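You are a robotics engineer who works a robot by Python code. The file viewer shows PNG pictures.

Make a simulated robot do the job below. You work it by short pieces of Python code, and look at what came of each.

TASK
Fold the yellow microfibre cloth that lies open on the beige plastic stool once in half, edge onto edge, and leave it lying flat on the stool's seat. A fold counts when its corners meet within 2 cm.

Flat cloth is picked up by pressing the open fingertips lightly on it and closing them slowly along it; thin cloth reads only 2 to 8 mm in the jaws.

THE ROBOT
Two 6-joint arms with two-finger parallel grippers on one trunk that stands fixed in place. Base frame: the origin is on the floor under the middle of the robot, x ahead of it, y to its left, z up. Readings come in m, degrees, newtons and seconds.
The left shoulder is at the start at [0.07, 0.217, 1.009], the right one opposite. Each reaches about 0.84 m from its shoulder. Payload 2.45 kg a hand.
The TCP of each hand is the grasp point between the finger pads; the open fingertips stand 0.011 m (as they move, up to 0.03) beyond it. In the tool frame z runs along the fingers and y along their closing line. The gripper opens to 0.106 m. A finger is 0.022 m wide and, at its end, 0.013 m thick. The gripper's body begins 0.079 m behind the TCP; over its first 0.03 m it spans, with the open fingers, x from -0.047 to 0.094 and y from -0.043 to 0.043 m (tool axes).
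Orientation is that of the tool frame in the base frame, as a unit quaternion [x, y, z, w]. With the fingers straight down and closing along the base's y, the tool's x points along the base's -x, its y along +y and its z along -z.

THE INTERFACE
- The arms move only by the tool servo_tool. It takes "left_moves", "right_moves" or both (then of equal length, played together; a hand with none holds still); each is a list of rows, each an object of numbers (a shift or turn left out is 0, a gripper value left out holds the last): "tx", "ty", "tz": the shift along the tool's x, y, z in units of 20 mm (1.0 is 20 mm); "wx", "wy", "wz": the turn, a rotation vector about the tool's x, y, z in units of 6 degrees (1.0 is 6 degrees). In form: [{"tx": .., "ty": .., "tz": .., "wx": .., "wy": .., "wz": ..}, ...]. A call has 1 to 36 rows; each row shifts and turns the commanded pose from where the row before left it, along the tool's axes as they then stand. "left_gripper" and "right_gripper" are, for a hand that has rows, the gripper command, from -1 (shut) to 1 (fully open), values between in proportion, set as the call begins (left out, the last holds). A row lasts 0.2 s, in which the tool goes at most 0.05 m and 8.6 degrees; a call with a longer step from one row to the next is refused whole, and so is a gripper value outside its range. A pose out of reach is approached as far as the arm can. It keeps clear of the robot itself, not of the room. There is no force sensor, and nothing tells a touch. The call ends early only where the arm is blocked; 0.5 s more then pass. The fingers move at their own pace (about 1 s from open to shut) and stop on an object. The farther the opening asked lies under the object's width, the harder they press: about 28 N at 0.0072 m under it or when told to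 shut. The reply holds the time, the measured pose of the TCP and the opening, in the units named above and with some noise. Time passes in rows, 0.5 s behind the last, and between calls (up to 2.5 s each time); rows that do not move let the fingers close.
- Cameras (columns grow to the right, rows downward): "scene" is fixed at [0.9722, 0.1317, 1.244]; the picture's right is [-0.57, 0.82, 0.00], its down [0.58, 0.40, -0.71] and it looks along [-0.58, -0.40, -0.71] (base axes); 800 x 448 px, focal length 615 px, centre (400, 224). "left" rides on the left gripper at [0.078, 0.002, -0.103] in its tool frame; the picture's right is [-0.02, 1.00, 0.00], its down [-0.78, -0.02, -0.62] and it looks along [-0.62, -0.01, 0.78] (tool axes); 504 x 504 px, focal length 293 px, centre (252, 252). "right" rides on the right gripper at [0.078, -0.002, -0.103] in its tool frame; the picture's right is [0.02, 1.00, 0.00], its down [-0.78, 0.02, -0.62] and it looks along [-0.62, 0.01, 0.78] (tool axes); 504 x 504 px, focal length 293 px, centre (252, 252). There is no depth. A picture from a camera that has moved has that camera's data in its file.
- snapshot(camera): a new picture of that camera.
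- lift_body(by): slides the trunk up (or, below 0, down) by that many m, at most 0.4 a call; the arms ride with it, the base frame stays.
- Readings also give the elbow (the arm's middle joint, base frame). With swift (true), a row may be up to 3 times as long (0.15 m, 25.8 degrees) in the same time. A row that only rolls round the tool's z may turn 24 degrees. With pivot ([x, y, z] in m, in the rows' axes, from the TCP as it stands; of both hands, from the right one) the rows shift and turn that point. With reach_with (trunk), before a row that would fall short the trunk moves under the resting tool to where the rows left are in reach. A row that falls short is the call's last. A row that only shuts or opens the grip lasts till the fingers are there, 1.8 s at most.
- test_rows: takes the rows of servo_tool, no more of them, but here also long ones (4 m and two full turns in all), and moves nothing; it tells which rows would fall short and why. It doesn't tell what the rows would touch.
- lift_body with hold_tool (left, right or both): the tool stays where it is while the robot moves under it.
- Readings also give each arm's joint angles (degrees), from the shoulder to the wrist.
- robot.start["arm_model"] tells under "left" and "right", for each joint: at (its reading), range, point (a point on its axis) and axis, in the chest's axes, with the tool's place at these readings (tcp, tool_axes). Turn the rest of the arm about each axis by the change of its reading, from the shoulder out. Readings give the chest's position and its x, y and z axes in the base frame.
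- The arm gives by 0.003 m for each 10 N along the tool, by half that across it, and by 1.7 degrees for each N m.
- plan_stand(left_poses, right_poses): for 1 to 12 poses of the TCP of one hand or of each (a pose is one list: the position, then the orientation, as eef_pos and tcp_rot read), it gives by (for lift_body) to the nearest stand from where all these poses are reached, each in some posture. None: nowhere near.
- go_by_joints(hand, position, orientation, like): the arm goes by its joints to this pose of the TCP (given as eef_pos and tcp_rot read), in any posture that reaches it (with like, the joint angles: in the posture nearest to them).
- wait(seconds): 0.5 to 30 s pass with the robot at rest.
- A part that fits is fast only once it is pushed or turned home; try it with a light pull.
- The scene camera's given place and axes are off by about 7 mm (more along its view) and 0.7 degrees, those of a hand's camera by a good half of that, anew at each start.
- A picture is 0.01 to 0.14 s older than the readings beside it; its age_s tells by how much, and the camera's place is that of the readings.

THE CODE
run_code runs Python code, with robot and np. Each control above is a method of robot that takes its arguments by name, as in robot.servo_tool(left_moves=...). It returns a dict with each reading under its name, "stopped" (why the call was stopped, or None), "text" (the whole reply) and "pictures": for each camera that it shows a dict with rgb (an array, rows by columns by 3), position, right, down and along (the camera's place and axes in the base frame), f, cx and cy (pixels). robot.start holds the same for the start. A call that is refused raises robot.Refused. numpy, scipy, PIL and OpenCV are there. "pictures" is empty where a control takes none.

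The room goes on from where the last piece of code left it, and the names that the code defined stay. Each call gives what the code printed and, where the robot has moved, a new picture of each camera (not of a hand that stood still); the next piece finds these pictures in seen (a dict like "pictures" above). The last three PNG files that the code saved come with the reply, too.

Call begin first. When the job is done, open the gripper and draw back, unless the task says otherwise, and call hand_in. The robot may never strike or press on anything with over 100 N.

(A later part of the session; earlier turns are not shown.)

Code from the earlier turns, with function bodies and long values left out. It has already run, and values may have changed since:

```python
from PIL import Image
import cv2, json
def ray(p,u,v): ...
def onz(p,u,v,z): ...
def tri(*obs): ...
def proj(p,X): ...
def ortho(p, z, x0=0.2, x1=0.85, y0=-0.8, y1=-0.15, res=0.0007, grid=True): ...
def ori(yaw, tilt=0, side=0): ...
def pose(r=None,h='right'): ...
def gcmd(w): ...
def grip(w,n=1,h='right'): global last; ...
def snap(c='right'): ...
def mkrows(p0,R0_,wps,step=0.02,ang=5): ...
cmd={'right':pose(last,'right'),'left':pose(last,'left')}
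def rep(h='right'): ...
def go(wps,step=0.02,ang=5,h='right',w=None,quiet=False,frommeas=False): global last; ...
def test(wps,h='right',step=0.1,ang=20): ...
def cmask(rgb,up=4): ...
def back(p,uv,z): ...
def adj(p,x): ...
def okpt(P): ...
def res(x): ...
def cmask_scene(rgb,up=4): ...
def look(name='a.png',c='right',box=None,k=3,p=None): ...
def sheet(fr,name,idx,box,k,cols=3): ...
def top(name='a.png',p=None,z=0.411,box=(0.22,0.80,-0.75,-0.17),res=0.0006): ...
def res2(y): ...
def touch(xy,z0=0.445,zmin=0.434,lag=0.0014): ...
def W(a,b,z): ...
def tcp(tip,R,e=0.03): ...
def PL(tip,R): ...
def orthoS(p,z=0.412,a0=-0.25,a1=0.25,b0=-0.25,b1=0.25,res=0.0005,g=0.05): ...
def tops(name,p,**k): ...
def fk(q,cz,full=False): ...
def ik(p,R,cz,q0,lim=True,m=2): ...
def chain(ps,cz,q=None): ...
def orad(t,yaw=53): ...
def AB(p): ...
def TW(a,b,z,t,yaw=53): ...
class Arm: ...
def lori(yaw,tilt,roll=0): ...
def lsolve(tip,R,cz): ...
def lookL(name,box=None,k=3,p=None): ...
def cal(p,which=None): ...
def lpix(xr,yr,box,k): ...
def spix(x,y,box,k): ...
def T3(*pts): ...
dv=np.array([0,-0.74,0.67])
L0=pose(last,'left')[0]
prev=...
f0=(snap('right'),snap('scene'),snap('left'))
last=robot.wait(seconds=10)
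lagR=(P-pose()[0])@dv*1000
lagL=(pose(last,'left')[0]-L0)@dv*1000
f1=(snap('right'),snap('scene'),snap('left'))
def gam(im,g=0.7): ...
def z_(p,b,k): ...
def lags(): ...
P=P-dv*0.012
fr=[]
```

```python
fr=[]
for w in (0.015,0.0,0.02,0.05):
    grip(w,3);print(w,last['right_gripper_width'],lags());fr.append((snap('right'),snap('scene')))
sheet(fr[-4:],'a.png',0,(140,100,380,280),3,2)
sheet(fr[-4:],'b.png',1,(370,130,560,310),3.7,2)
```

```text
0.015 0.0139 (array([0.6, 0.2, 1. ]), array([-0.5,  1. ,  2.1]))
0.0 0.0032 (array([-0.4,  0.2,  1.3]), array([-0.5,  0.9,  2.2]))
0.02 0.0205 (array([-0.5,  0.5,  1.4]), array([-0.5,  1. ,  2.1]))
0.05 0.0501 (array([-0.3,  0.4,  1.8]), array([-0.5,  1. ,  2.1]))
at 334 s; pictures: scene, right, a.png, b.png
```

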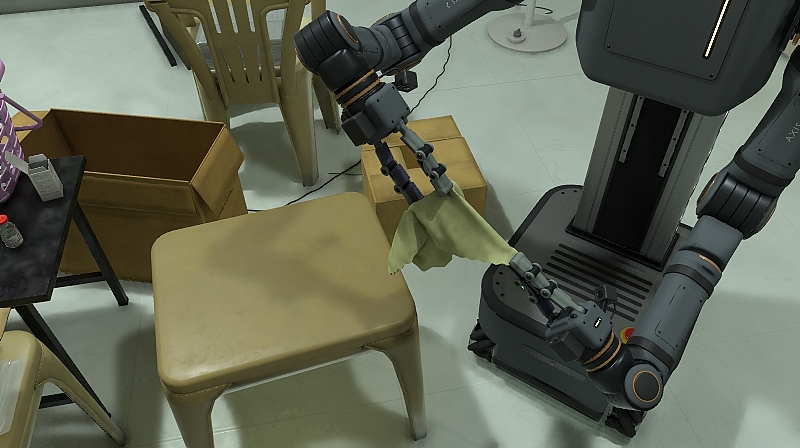

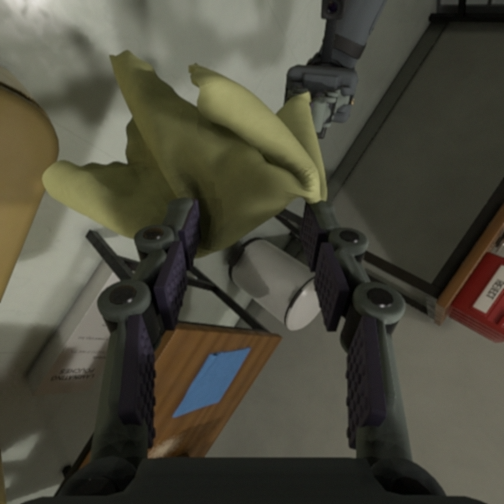

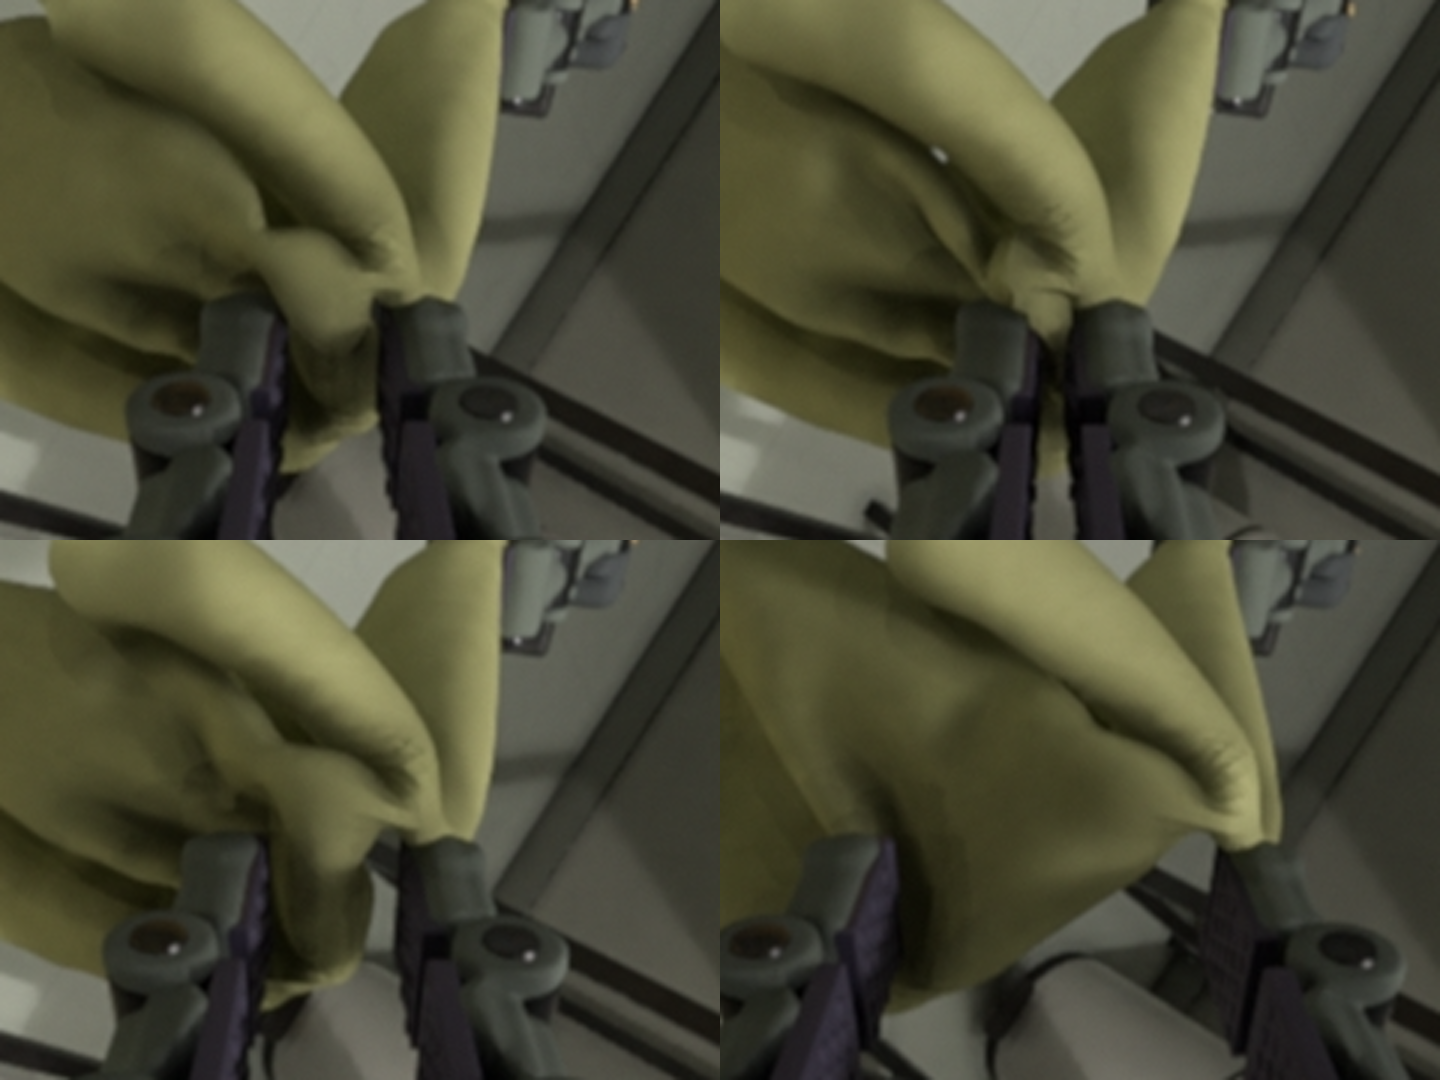

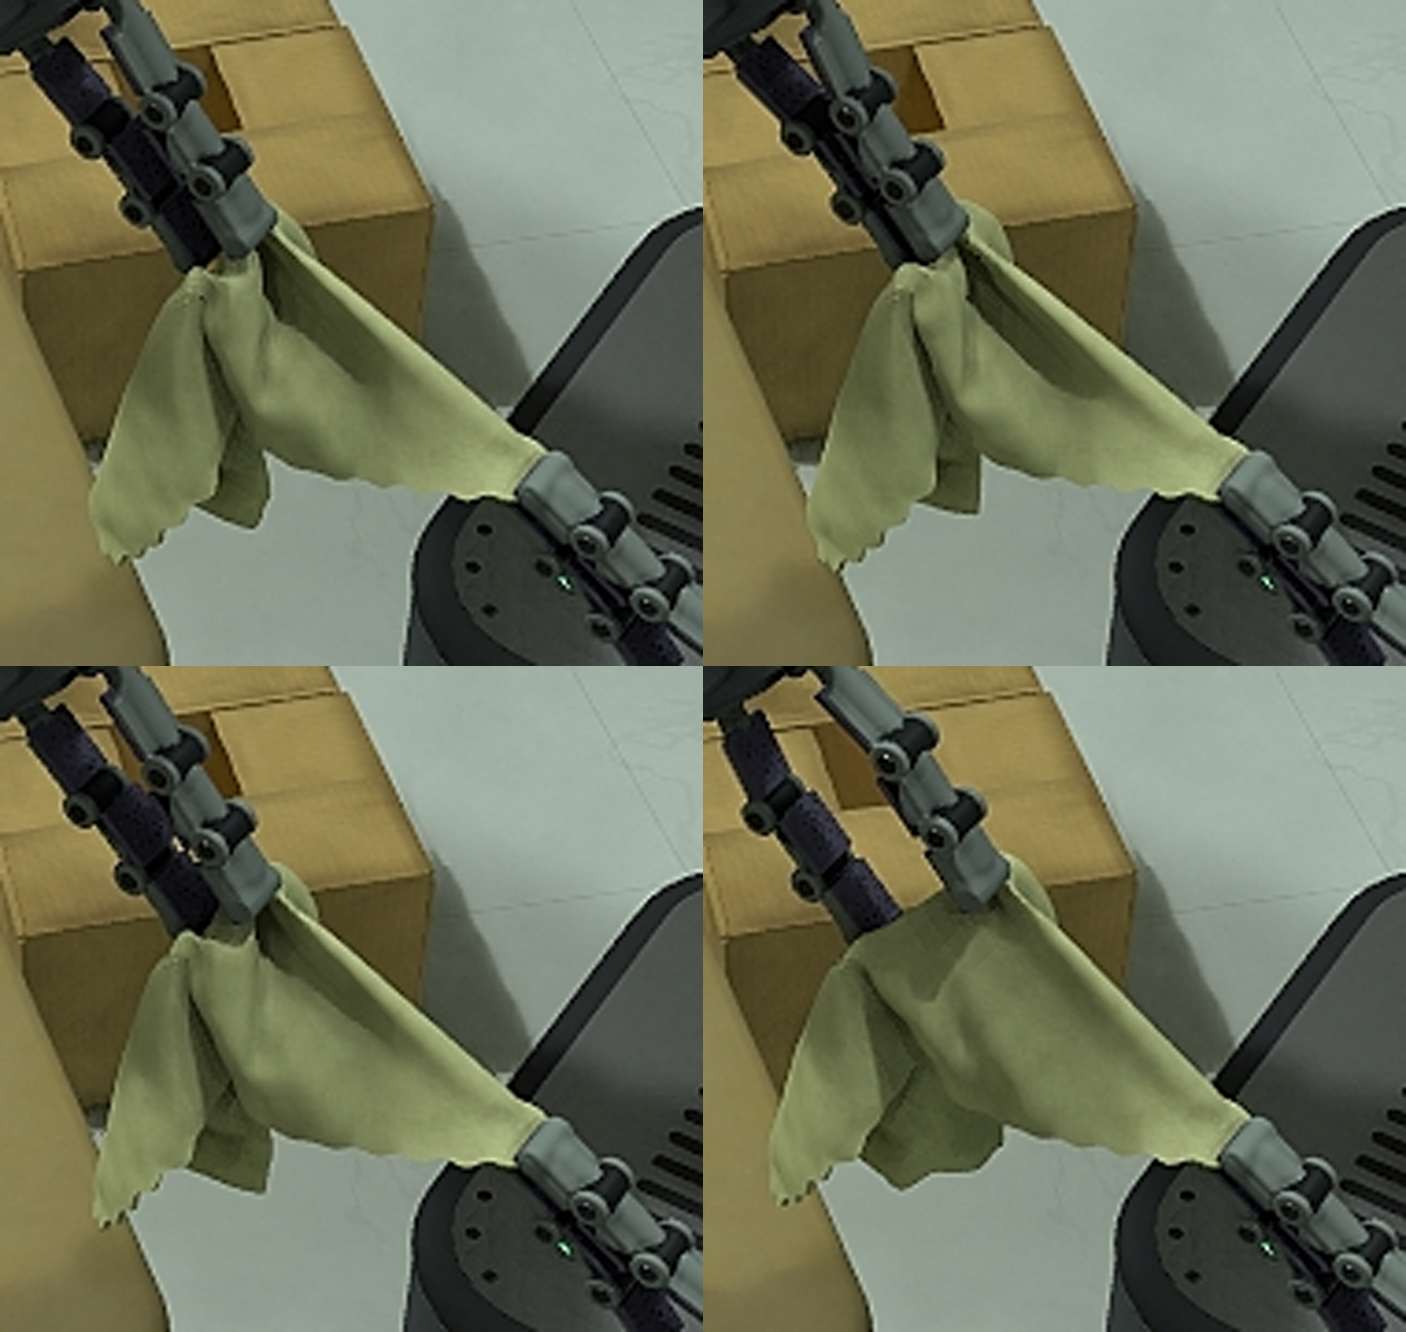

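```python
pl,Rl=pose(last,'left');LT=pl+Rl.apply([0,0,0.028])
Rr=cmd['right'][1];sn=np.array([0.009,0.031,0.031])
SN=cmd['right'][0]+Rr.apply(sn);r0=np.linalg.norm(SN-LT);u0=(SN-LT)/r0;print(LT,SN,r0,u0)
ux=np.array([1.,0,0]);ux=ux-u0*(ux@u0);ux/=np.linalg.norm(ux)
def snagpose(th,r,R=None):
    R=R or Rr
    return (LT+r*(np.cos(np.radians(th))*u0+np.sin(np.radians(th))*ux)-R.apply(sn),R)
test([snagpose(t,r0) for t in (20,40,60,80)],step=0.04)
fr=[]
for t in (20,40,60,78):
    go([snagpose(t-10,r0+0.002),snagpose(t,r0+0.002)],step=0.008,quiet=True);print(t,lags(),last['left_gripper_width']);fr.append((snap('right'),snap('scene')))
sheet(fr[-4:],'a.png',0,(60,0,460,300),1.8,2)
sheet(fr[-4:],'b.png',1,(330,150,560,360),3,2)
```

```text
[ 0.4083 -0.0632  0.6119] [ 0.416  -0.1599  0.7001] 0.13110447863291716 [ 0.059  -0.7375  0.6728]
every row is in reach
20 (array([ 0.1, -0.5,  1.6]), array([-0.4,  0.9,  2.3])) 0.0023
40 (array([2. , 1. , 2.6]), array([-0.2,  0.9,  2.3])) 0.0023
60 (array([ 1.6, -0.1,  1. ]), array([0. , 1.1, 2.2])) 0.0023
78 (array([0.3, 0. , 1.5]), array([0.2, 1. , 1.8])) 0.0023
at 344 s; pictures: scene, right, a.png, b.png
```

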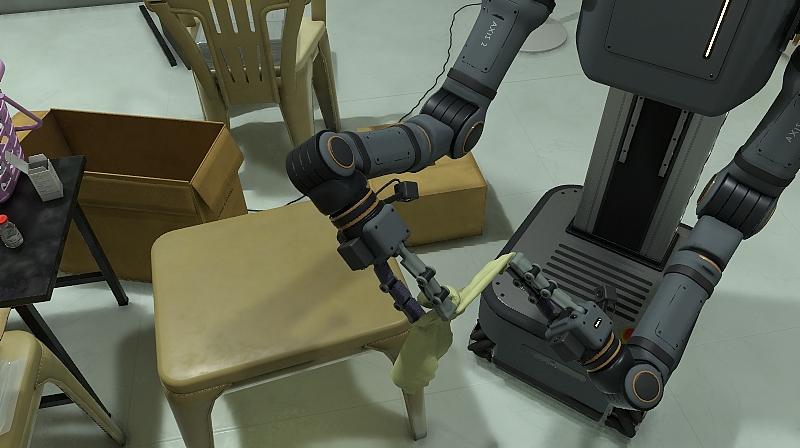

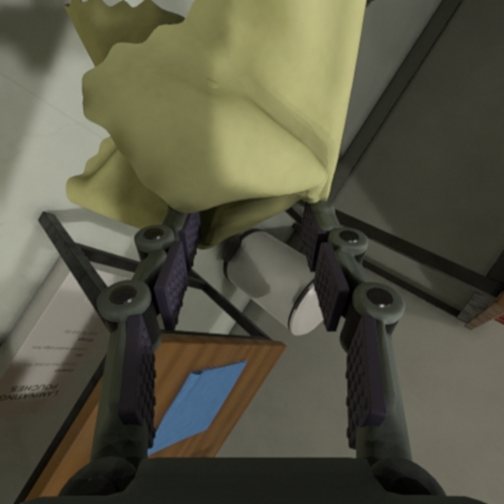

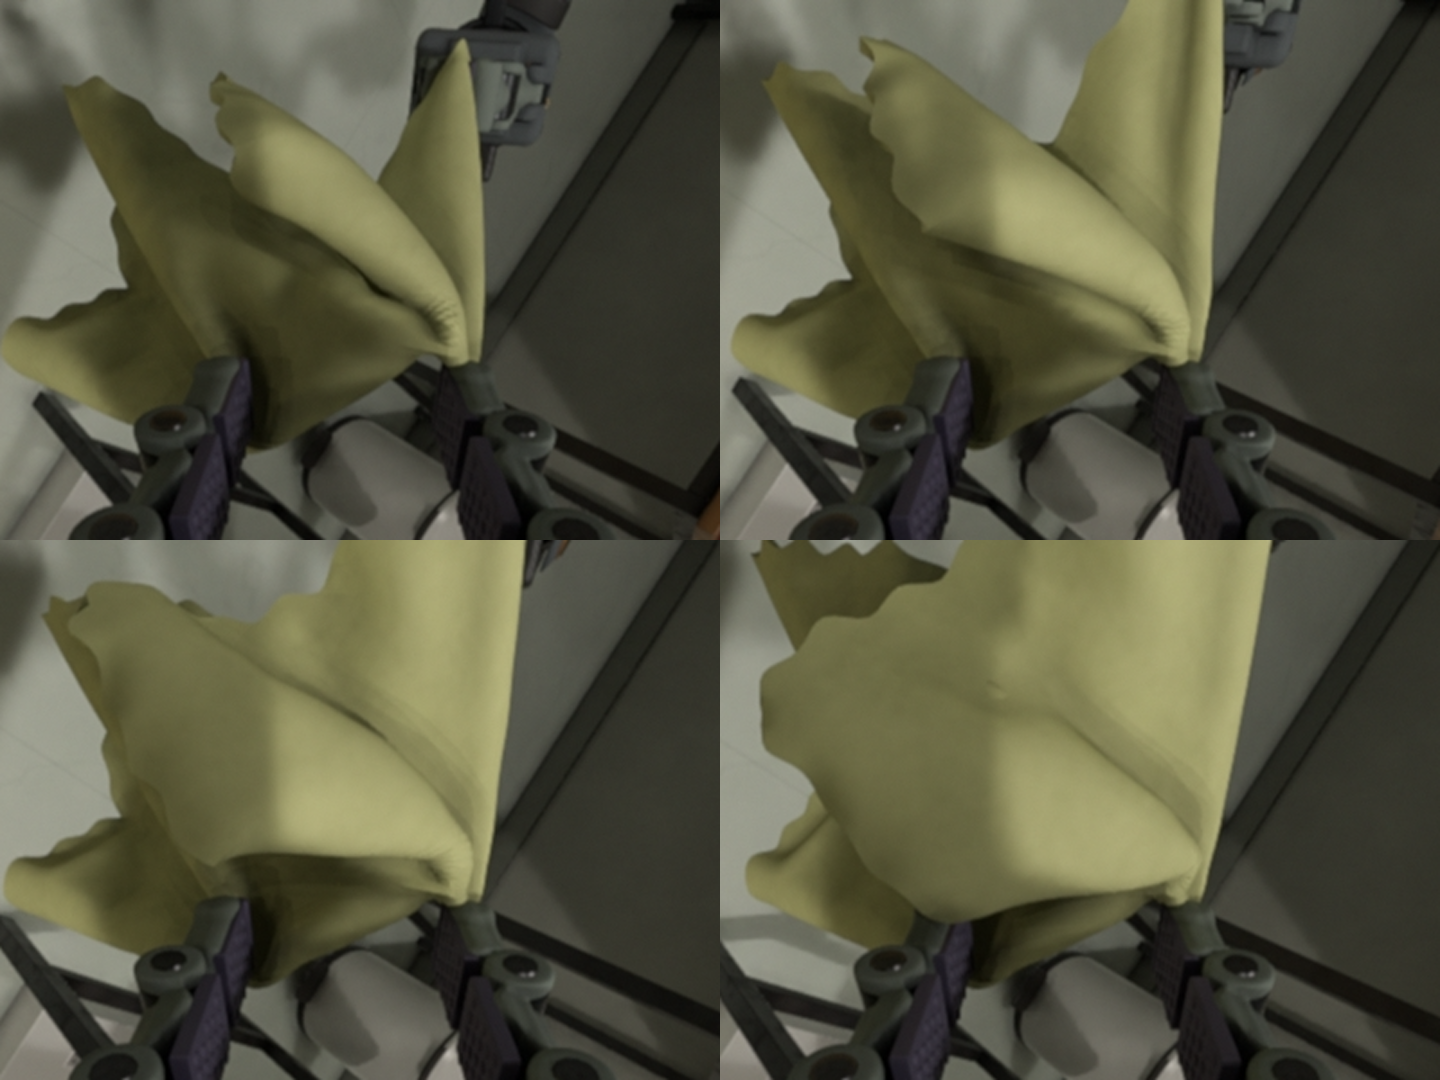

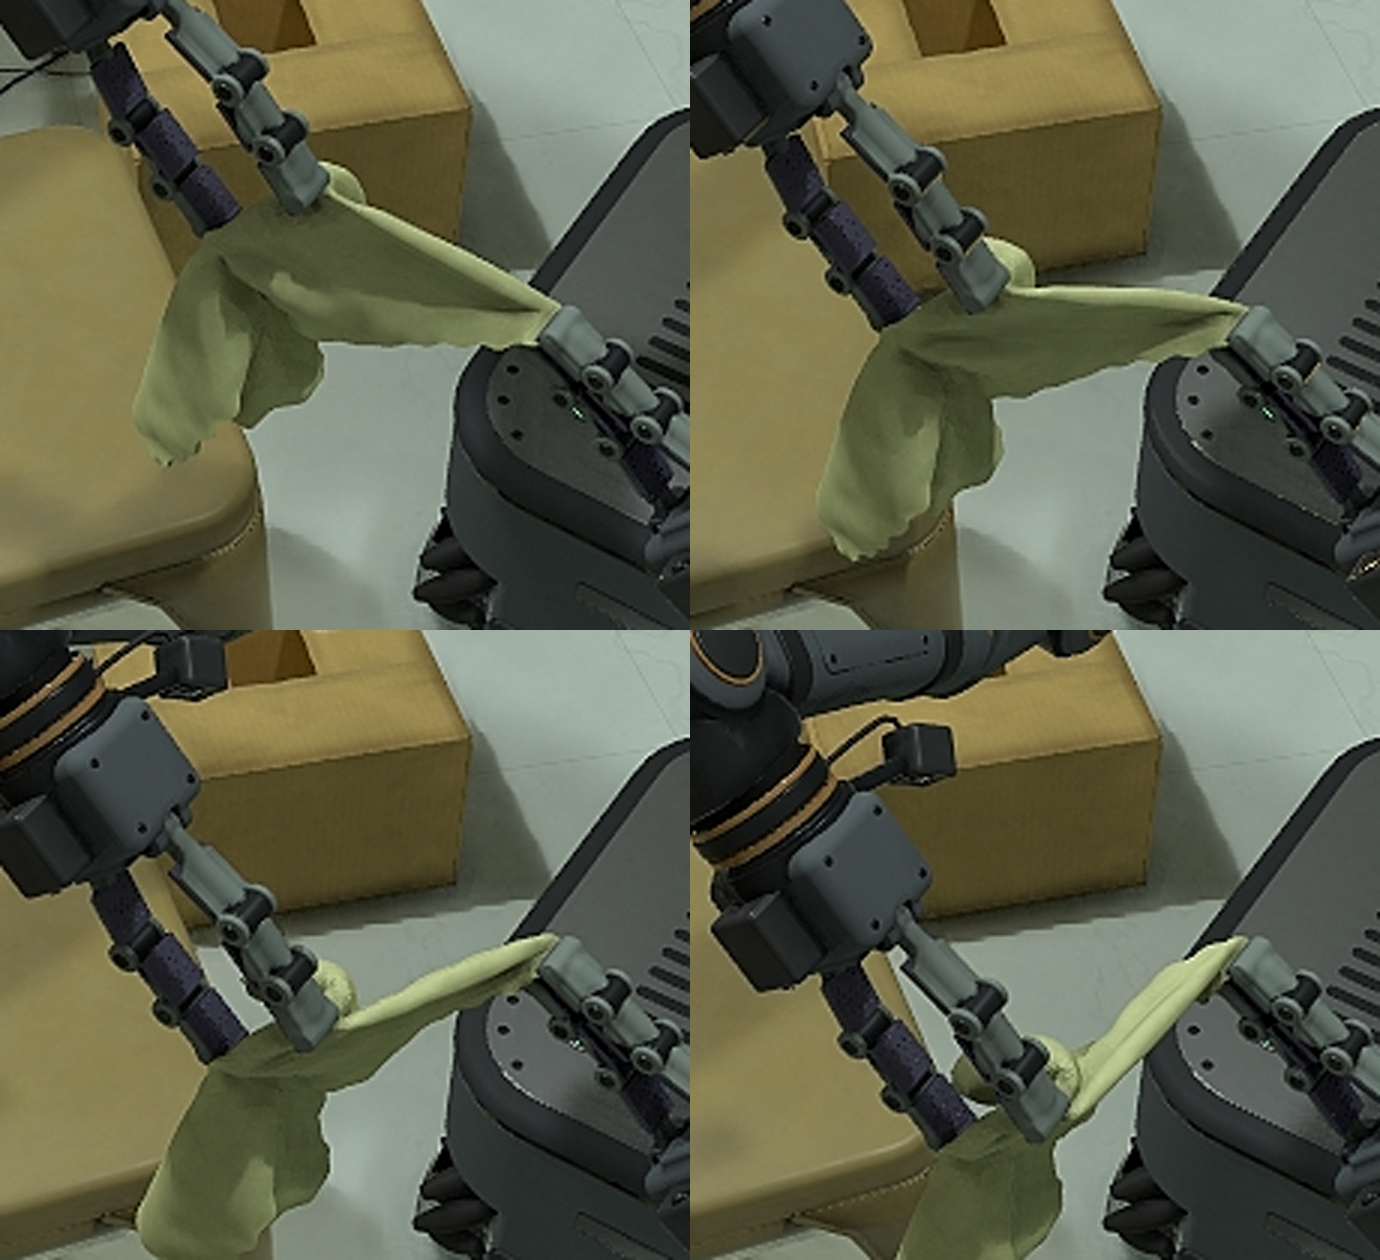

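```python
fr=[]
for i in range(1,7):
    go([snagpose(78,r0+0.002+0.004*i)],step=0.008,quiet=True);print(i,lags(),last['left_gripper_width']);fr.append((snap('right'),snap('scene'),snap('left')))
sheet(fr,'a.png',0,(200,100,400,260),2.4,3)
sheet(fr,'b.png',1,(400,230,550,360),3.2,3)
sheet(fr,'c.png',2,(170,130,340,360),2.6,3)
```

```text
1 (array([ 1.4, -1.1,  2.4]), array([0.5, 0.9, 1.8])) 0.0023
2 (array([ 0.8, -1.8,  1.9]), array([0.4, 0.9, 1.8])) 0.0023
3 (array([ 1.4, -1. ,  1.6]), array([0.5, 0.8, 1.8])) 0.0019
4 (array([ 1.9, -1.9,  1. ]), array([-0.3,  0.4,  1.7])) 0.0019
5 (array([ 1.6, -2.1,  2.4]), array([0. , 0.3, 1.7])) 0.0019
6 (array([ 1.2, -1.3,  2.8]), array([0. , 0.2, 1.8])) 0.0019
at 352 s; pictures: scene, right, a.png, b.png, c.png
```

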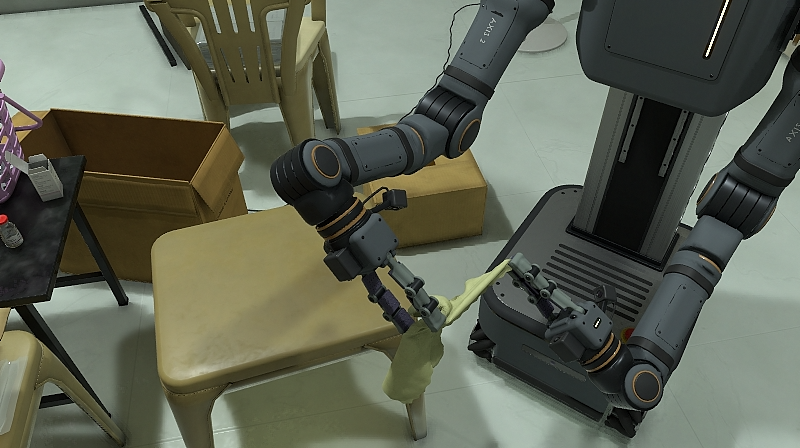

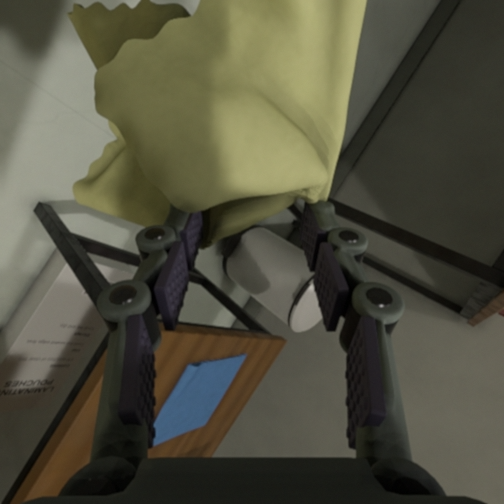

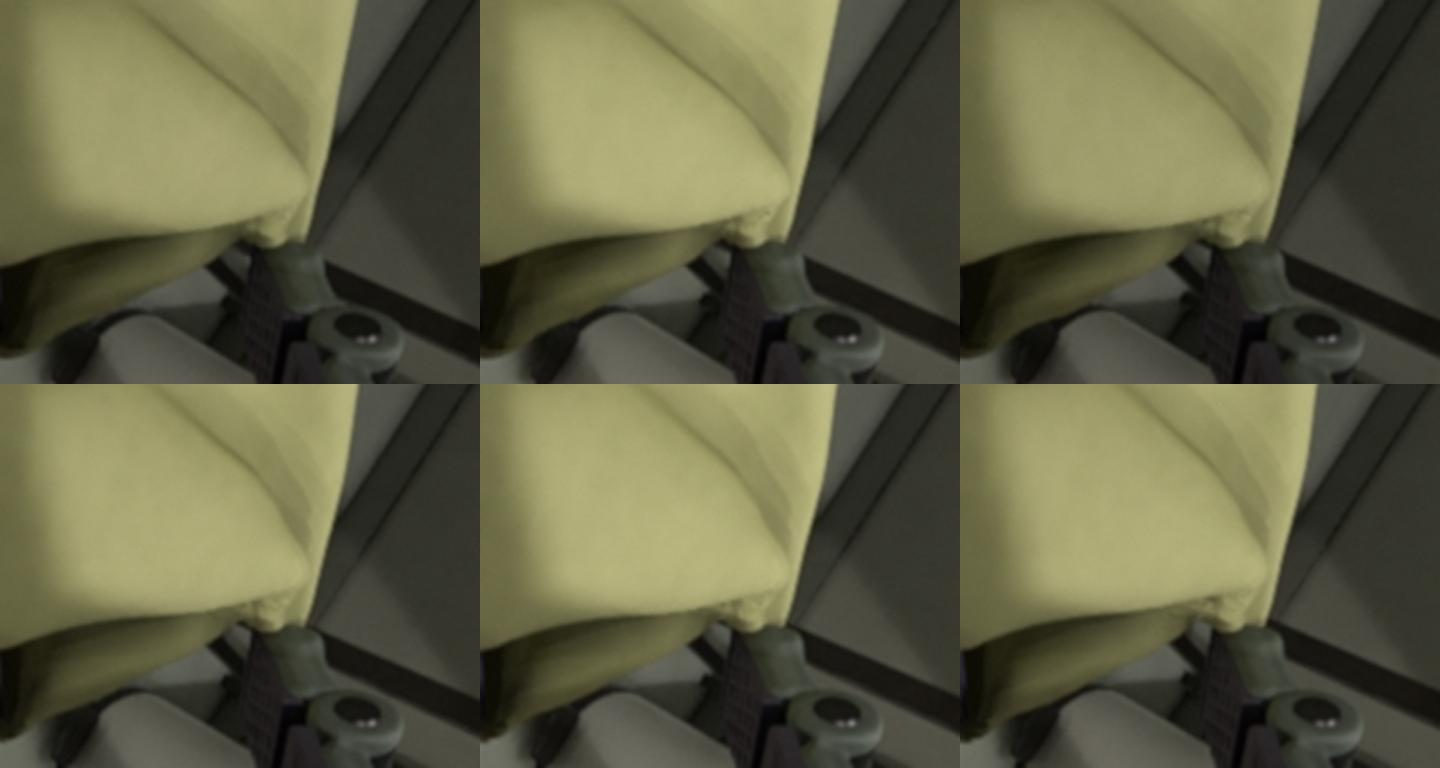

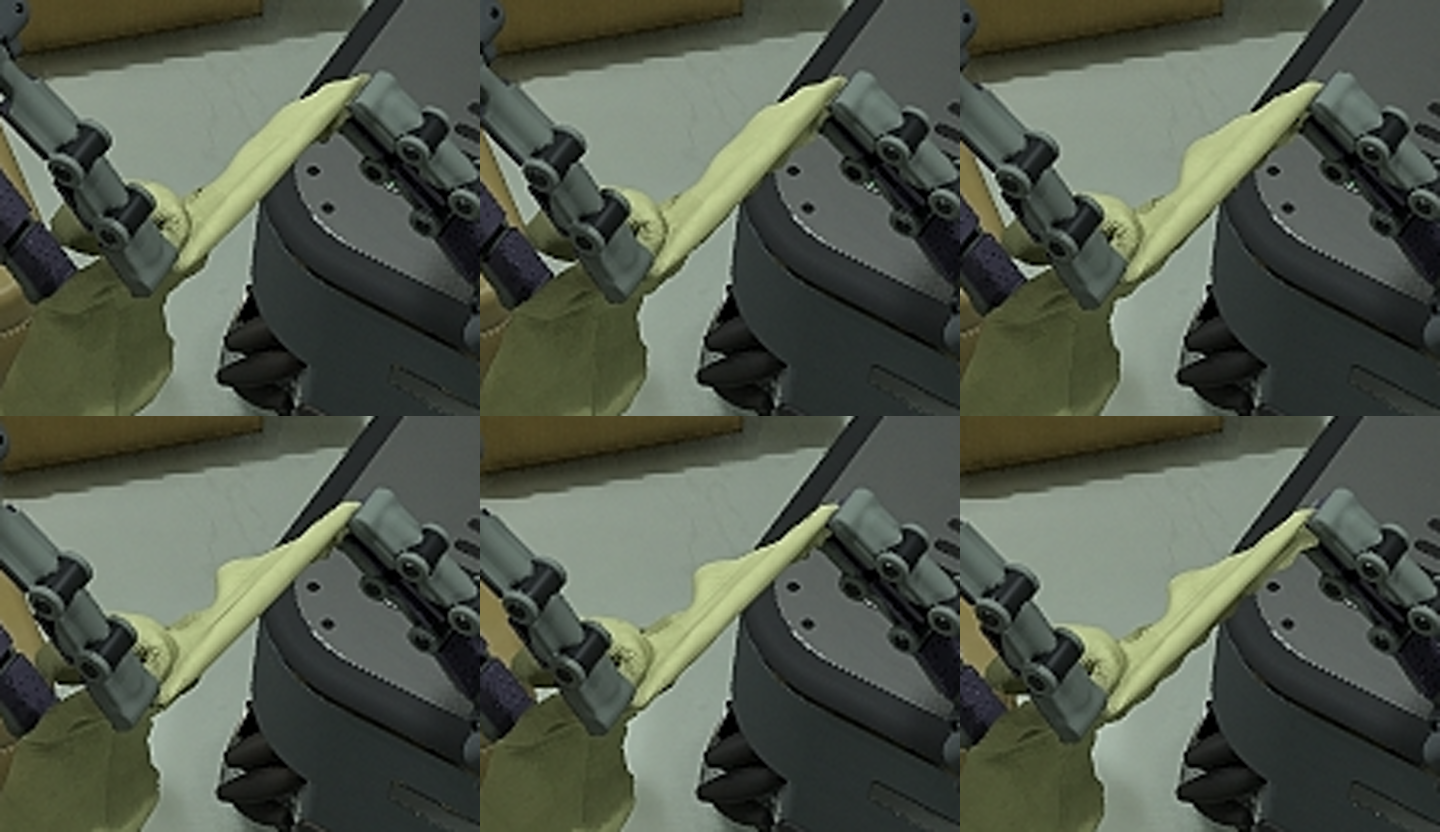

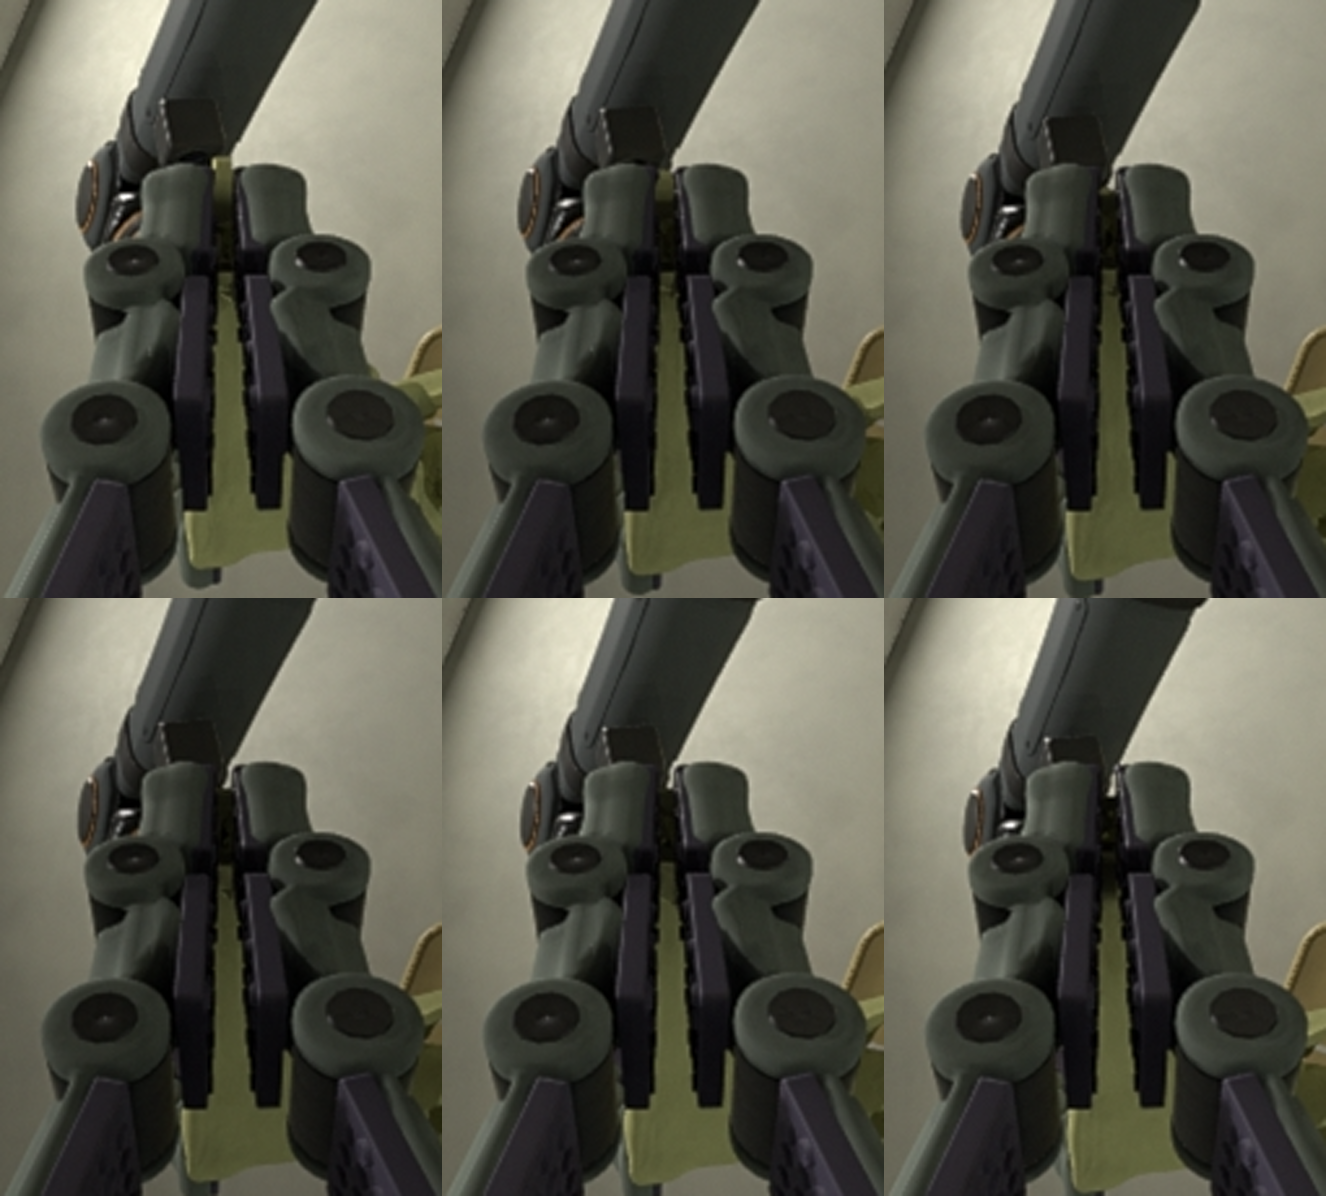

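```python
u1=np.array([0.05,-0.42,0.90])
go([snagpose(78,0.125),snagpose(55,0.12),snagpose(30,0.12),(LT+np.array([0.02,-0.05,0.105])-Rr.apply(sn),Rr)],step=0.012)
grip(0.03,3,h='left')
go([(cmd['left'][0]+np.array([0,0.05,-0.035]),None)],h='left',step=0.01)
grip(0.06,2)
l1=lookL('a.png',(60,0,400,330),3.4)
s1=look('b.png','scene',(370,150,600,400),4.5);r1=snap()
```

```text
right pos [ 0.4373 -0.1566  0.7188] err [ 0.0319  0.4238 -0.4122] rot err [0.2 0.  0. ] w 0.0504 J [21.6, 28.6, 0.0, 116.8, 81.8, -111.8, 42.4] elb [0.1928, -0.3601, 0.6738] chest 0.9051 stop None
left pos [0.4091 0.01   0.5623] err [ 0.5969 -0.408   1.3086] rot err [ 0.1  0.2 -0.2] w 0.0297 J [7.2, -2.7, 0.0, 57.2, 116.4, -103.6, -21.7] elb [0.1379, 0.2037, 0.6125] chest 0.9051 stop None
at 362 s; pictures: scene, right, left, a.png, b.png
```

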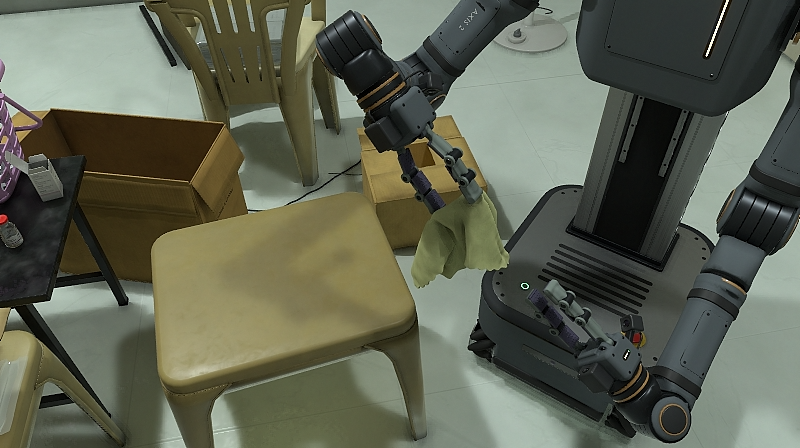

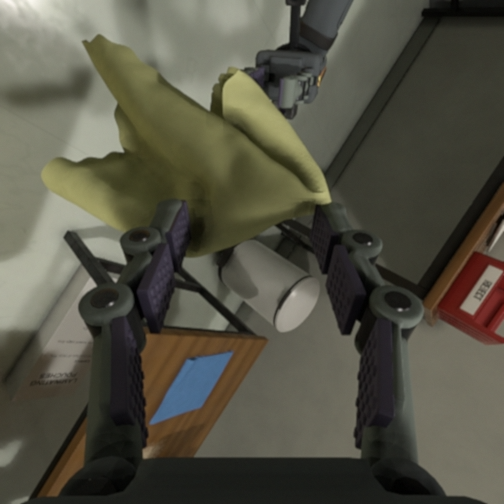

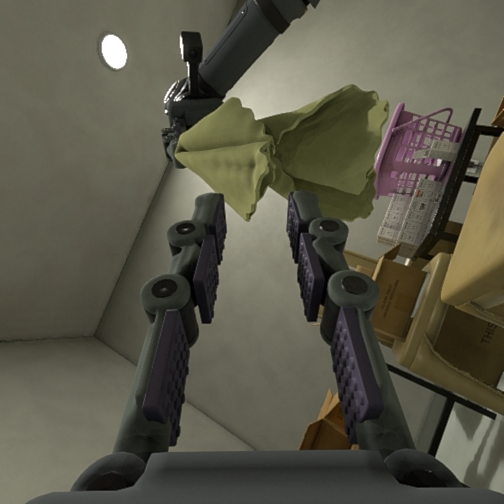

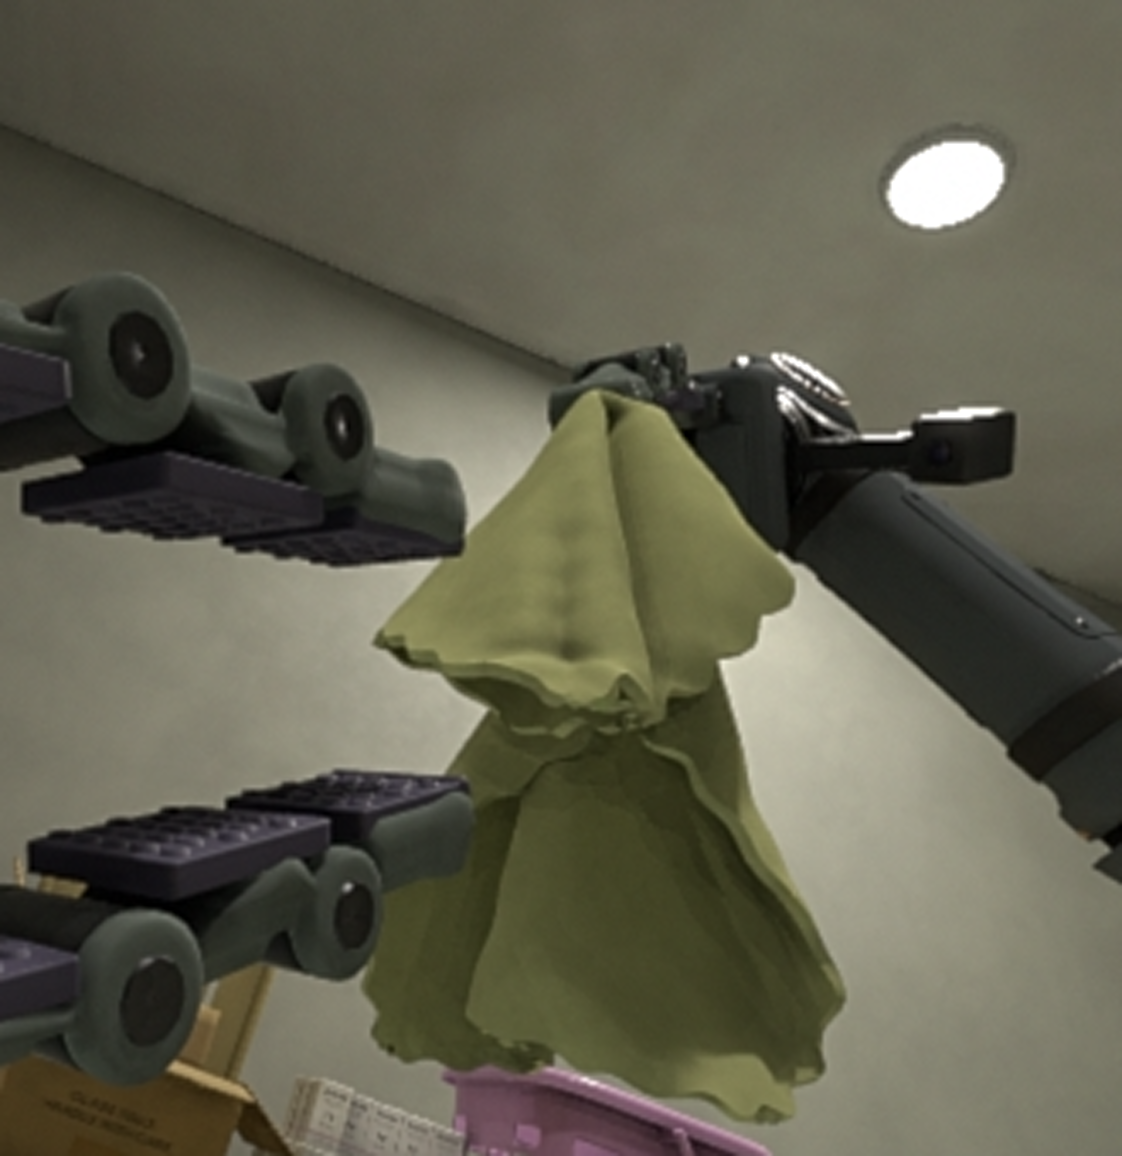

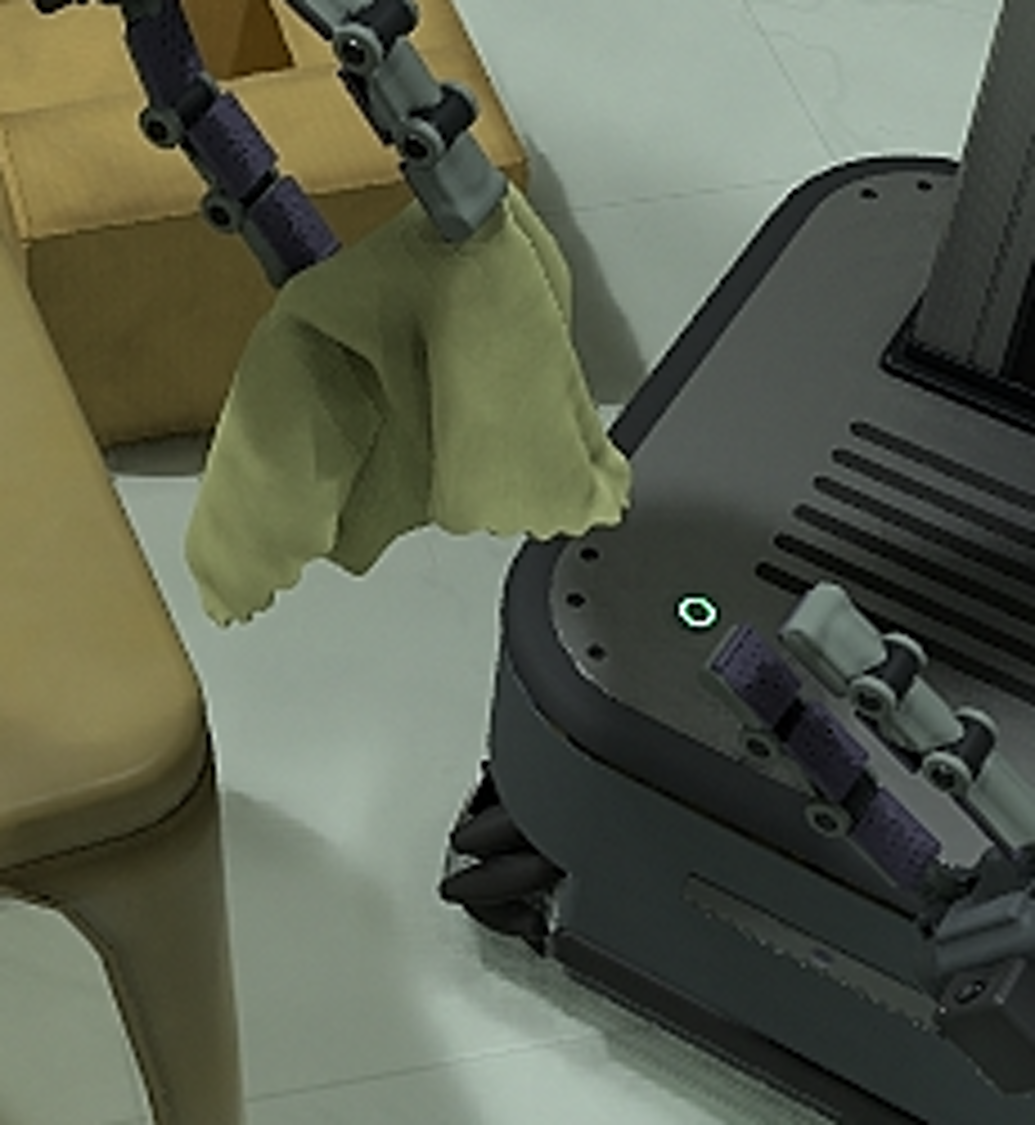

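```python
sn=np.array([0.009,0.036,0.031])
AP=np.array([0.43,-0.075,0.70])
go([(AP-Rr.apply(sn),Rr)],step=0.01)
RL3=lori(-90,95,-180)
wp=[(tcp((0.425,0.03,0.62),lori(-90,108,-135)),lori(-90,108,-135)),(tcp((0.425,0.0,0.668),RL3),RL3)]
test(wp+[(tcp(AP+[0,-0.012,-0.03],RL3),RL3)],h='left',step=0.02,ang=8)
go(wp,h='left',step=0.015,ang=7,w=0.06)
l1=look('a.png','left',(80,0,420,330),3.4)
s1=look('b.png','scene',(400,150,630,400),4.5);r1=snap()
```

```text
right pos [ 0.4373 -0.1231  0.6981] err [-1.7    -0.6037 -0.8488] rot err [ 0.6 -0.2  0.2] w 0.0601 J [19.5, 18.0, 0.0, 117.7, 71.5, -115.2, 40.3] elb [0.1935, -0.3067, 0.6498] chest 0.9051 stop None
left hand would fall short: row 17 (row 17: the arm would meet the robot's body; short by 0.013 m and 0.0 degrees; the last pose is in reach with the trunk moved by 0.1 m; with reach_with the robot looks for a place from which the rows are in reach)
left pos [0.4262 0.0298 0.6669] err [ 1.2    -0.0858  1.5147] rot err [0.1 0.4 0.3] w 0.0601 J [0.6, 6.5, 0.0, 101.6, 101.1, -87.4, 102.2] elb [0.1057, 0.2498, 0.6102] chest 0.9051 stop None
at 367 s; pictures: scene, right, left, a.png, b.png
```

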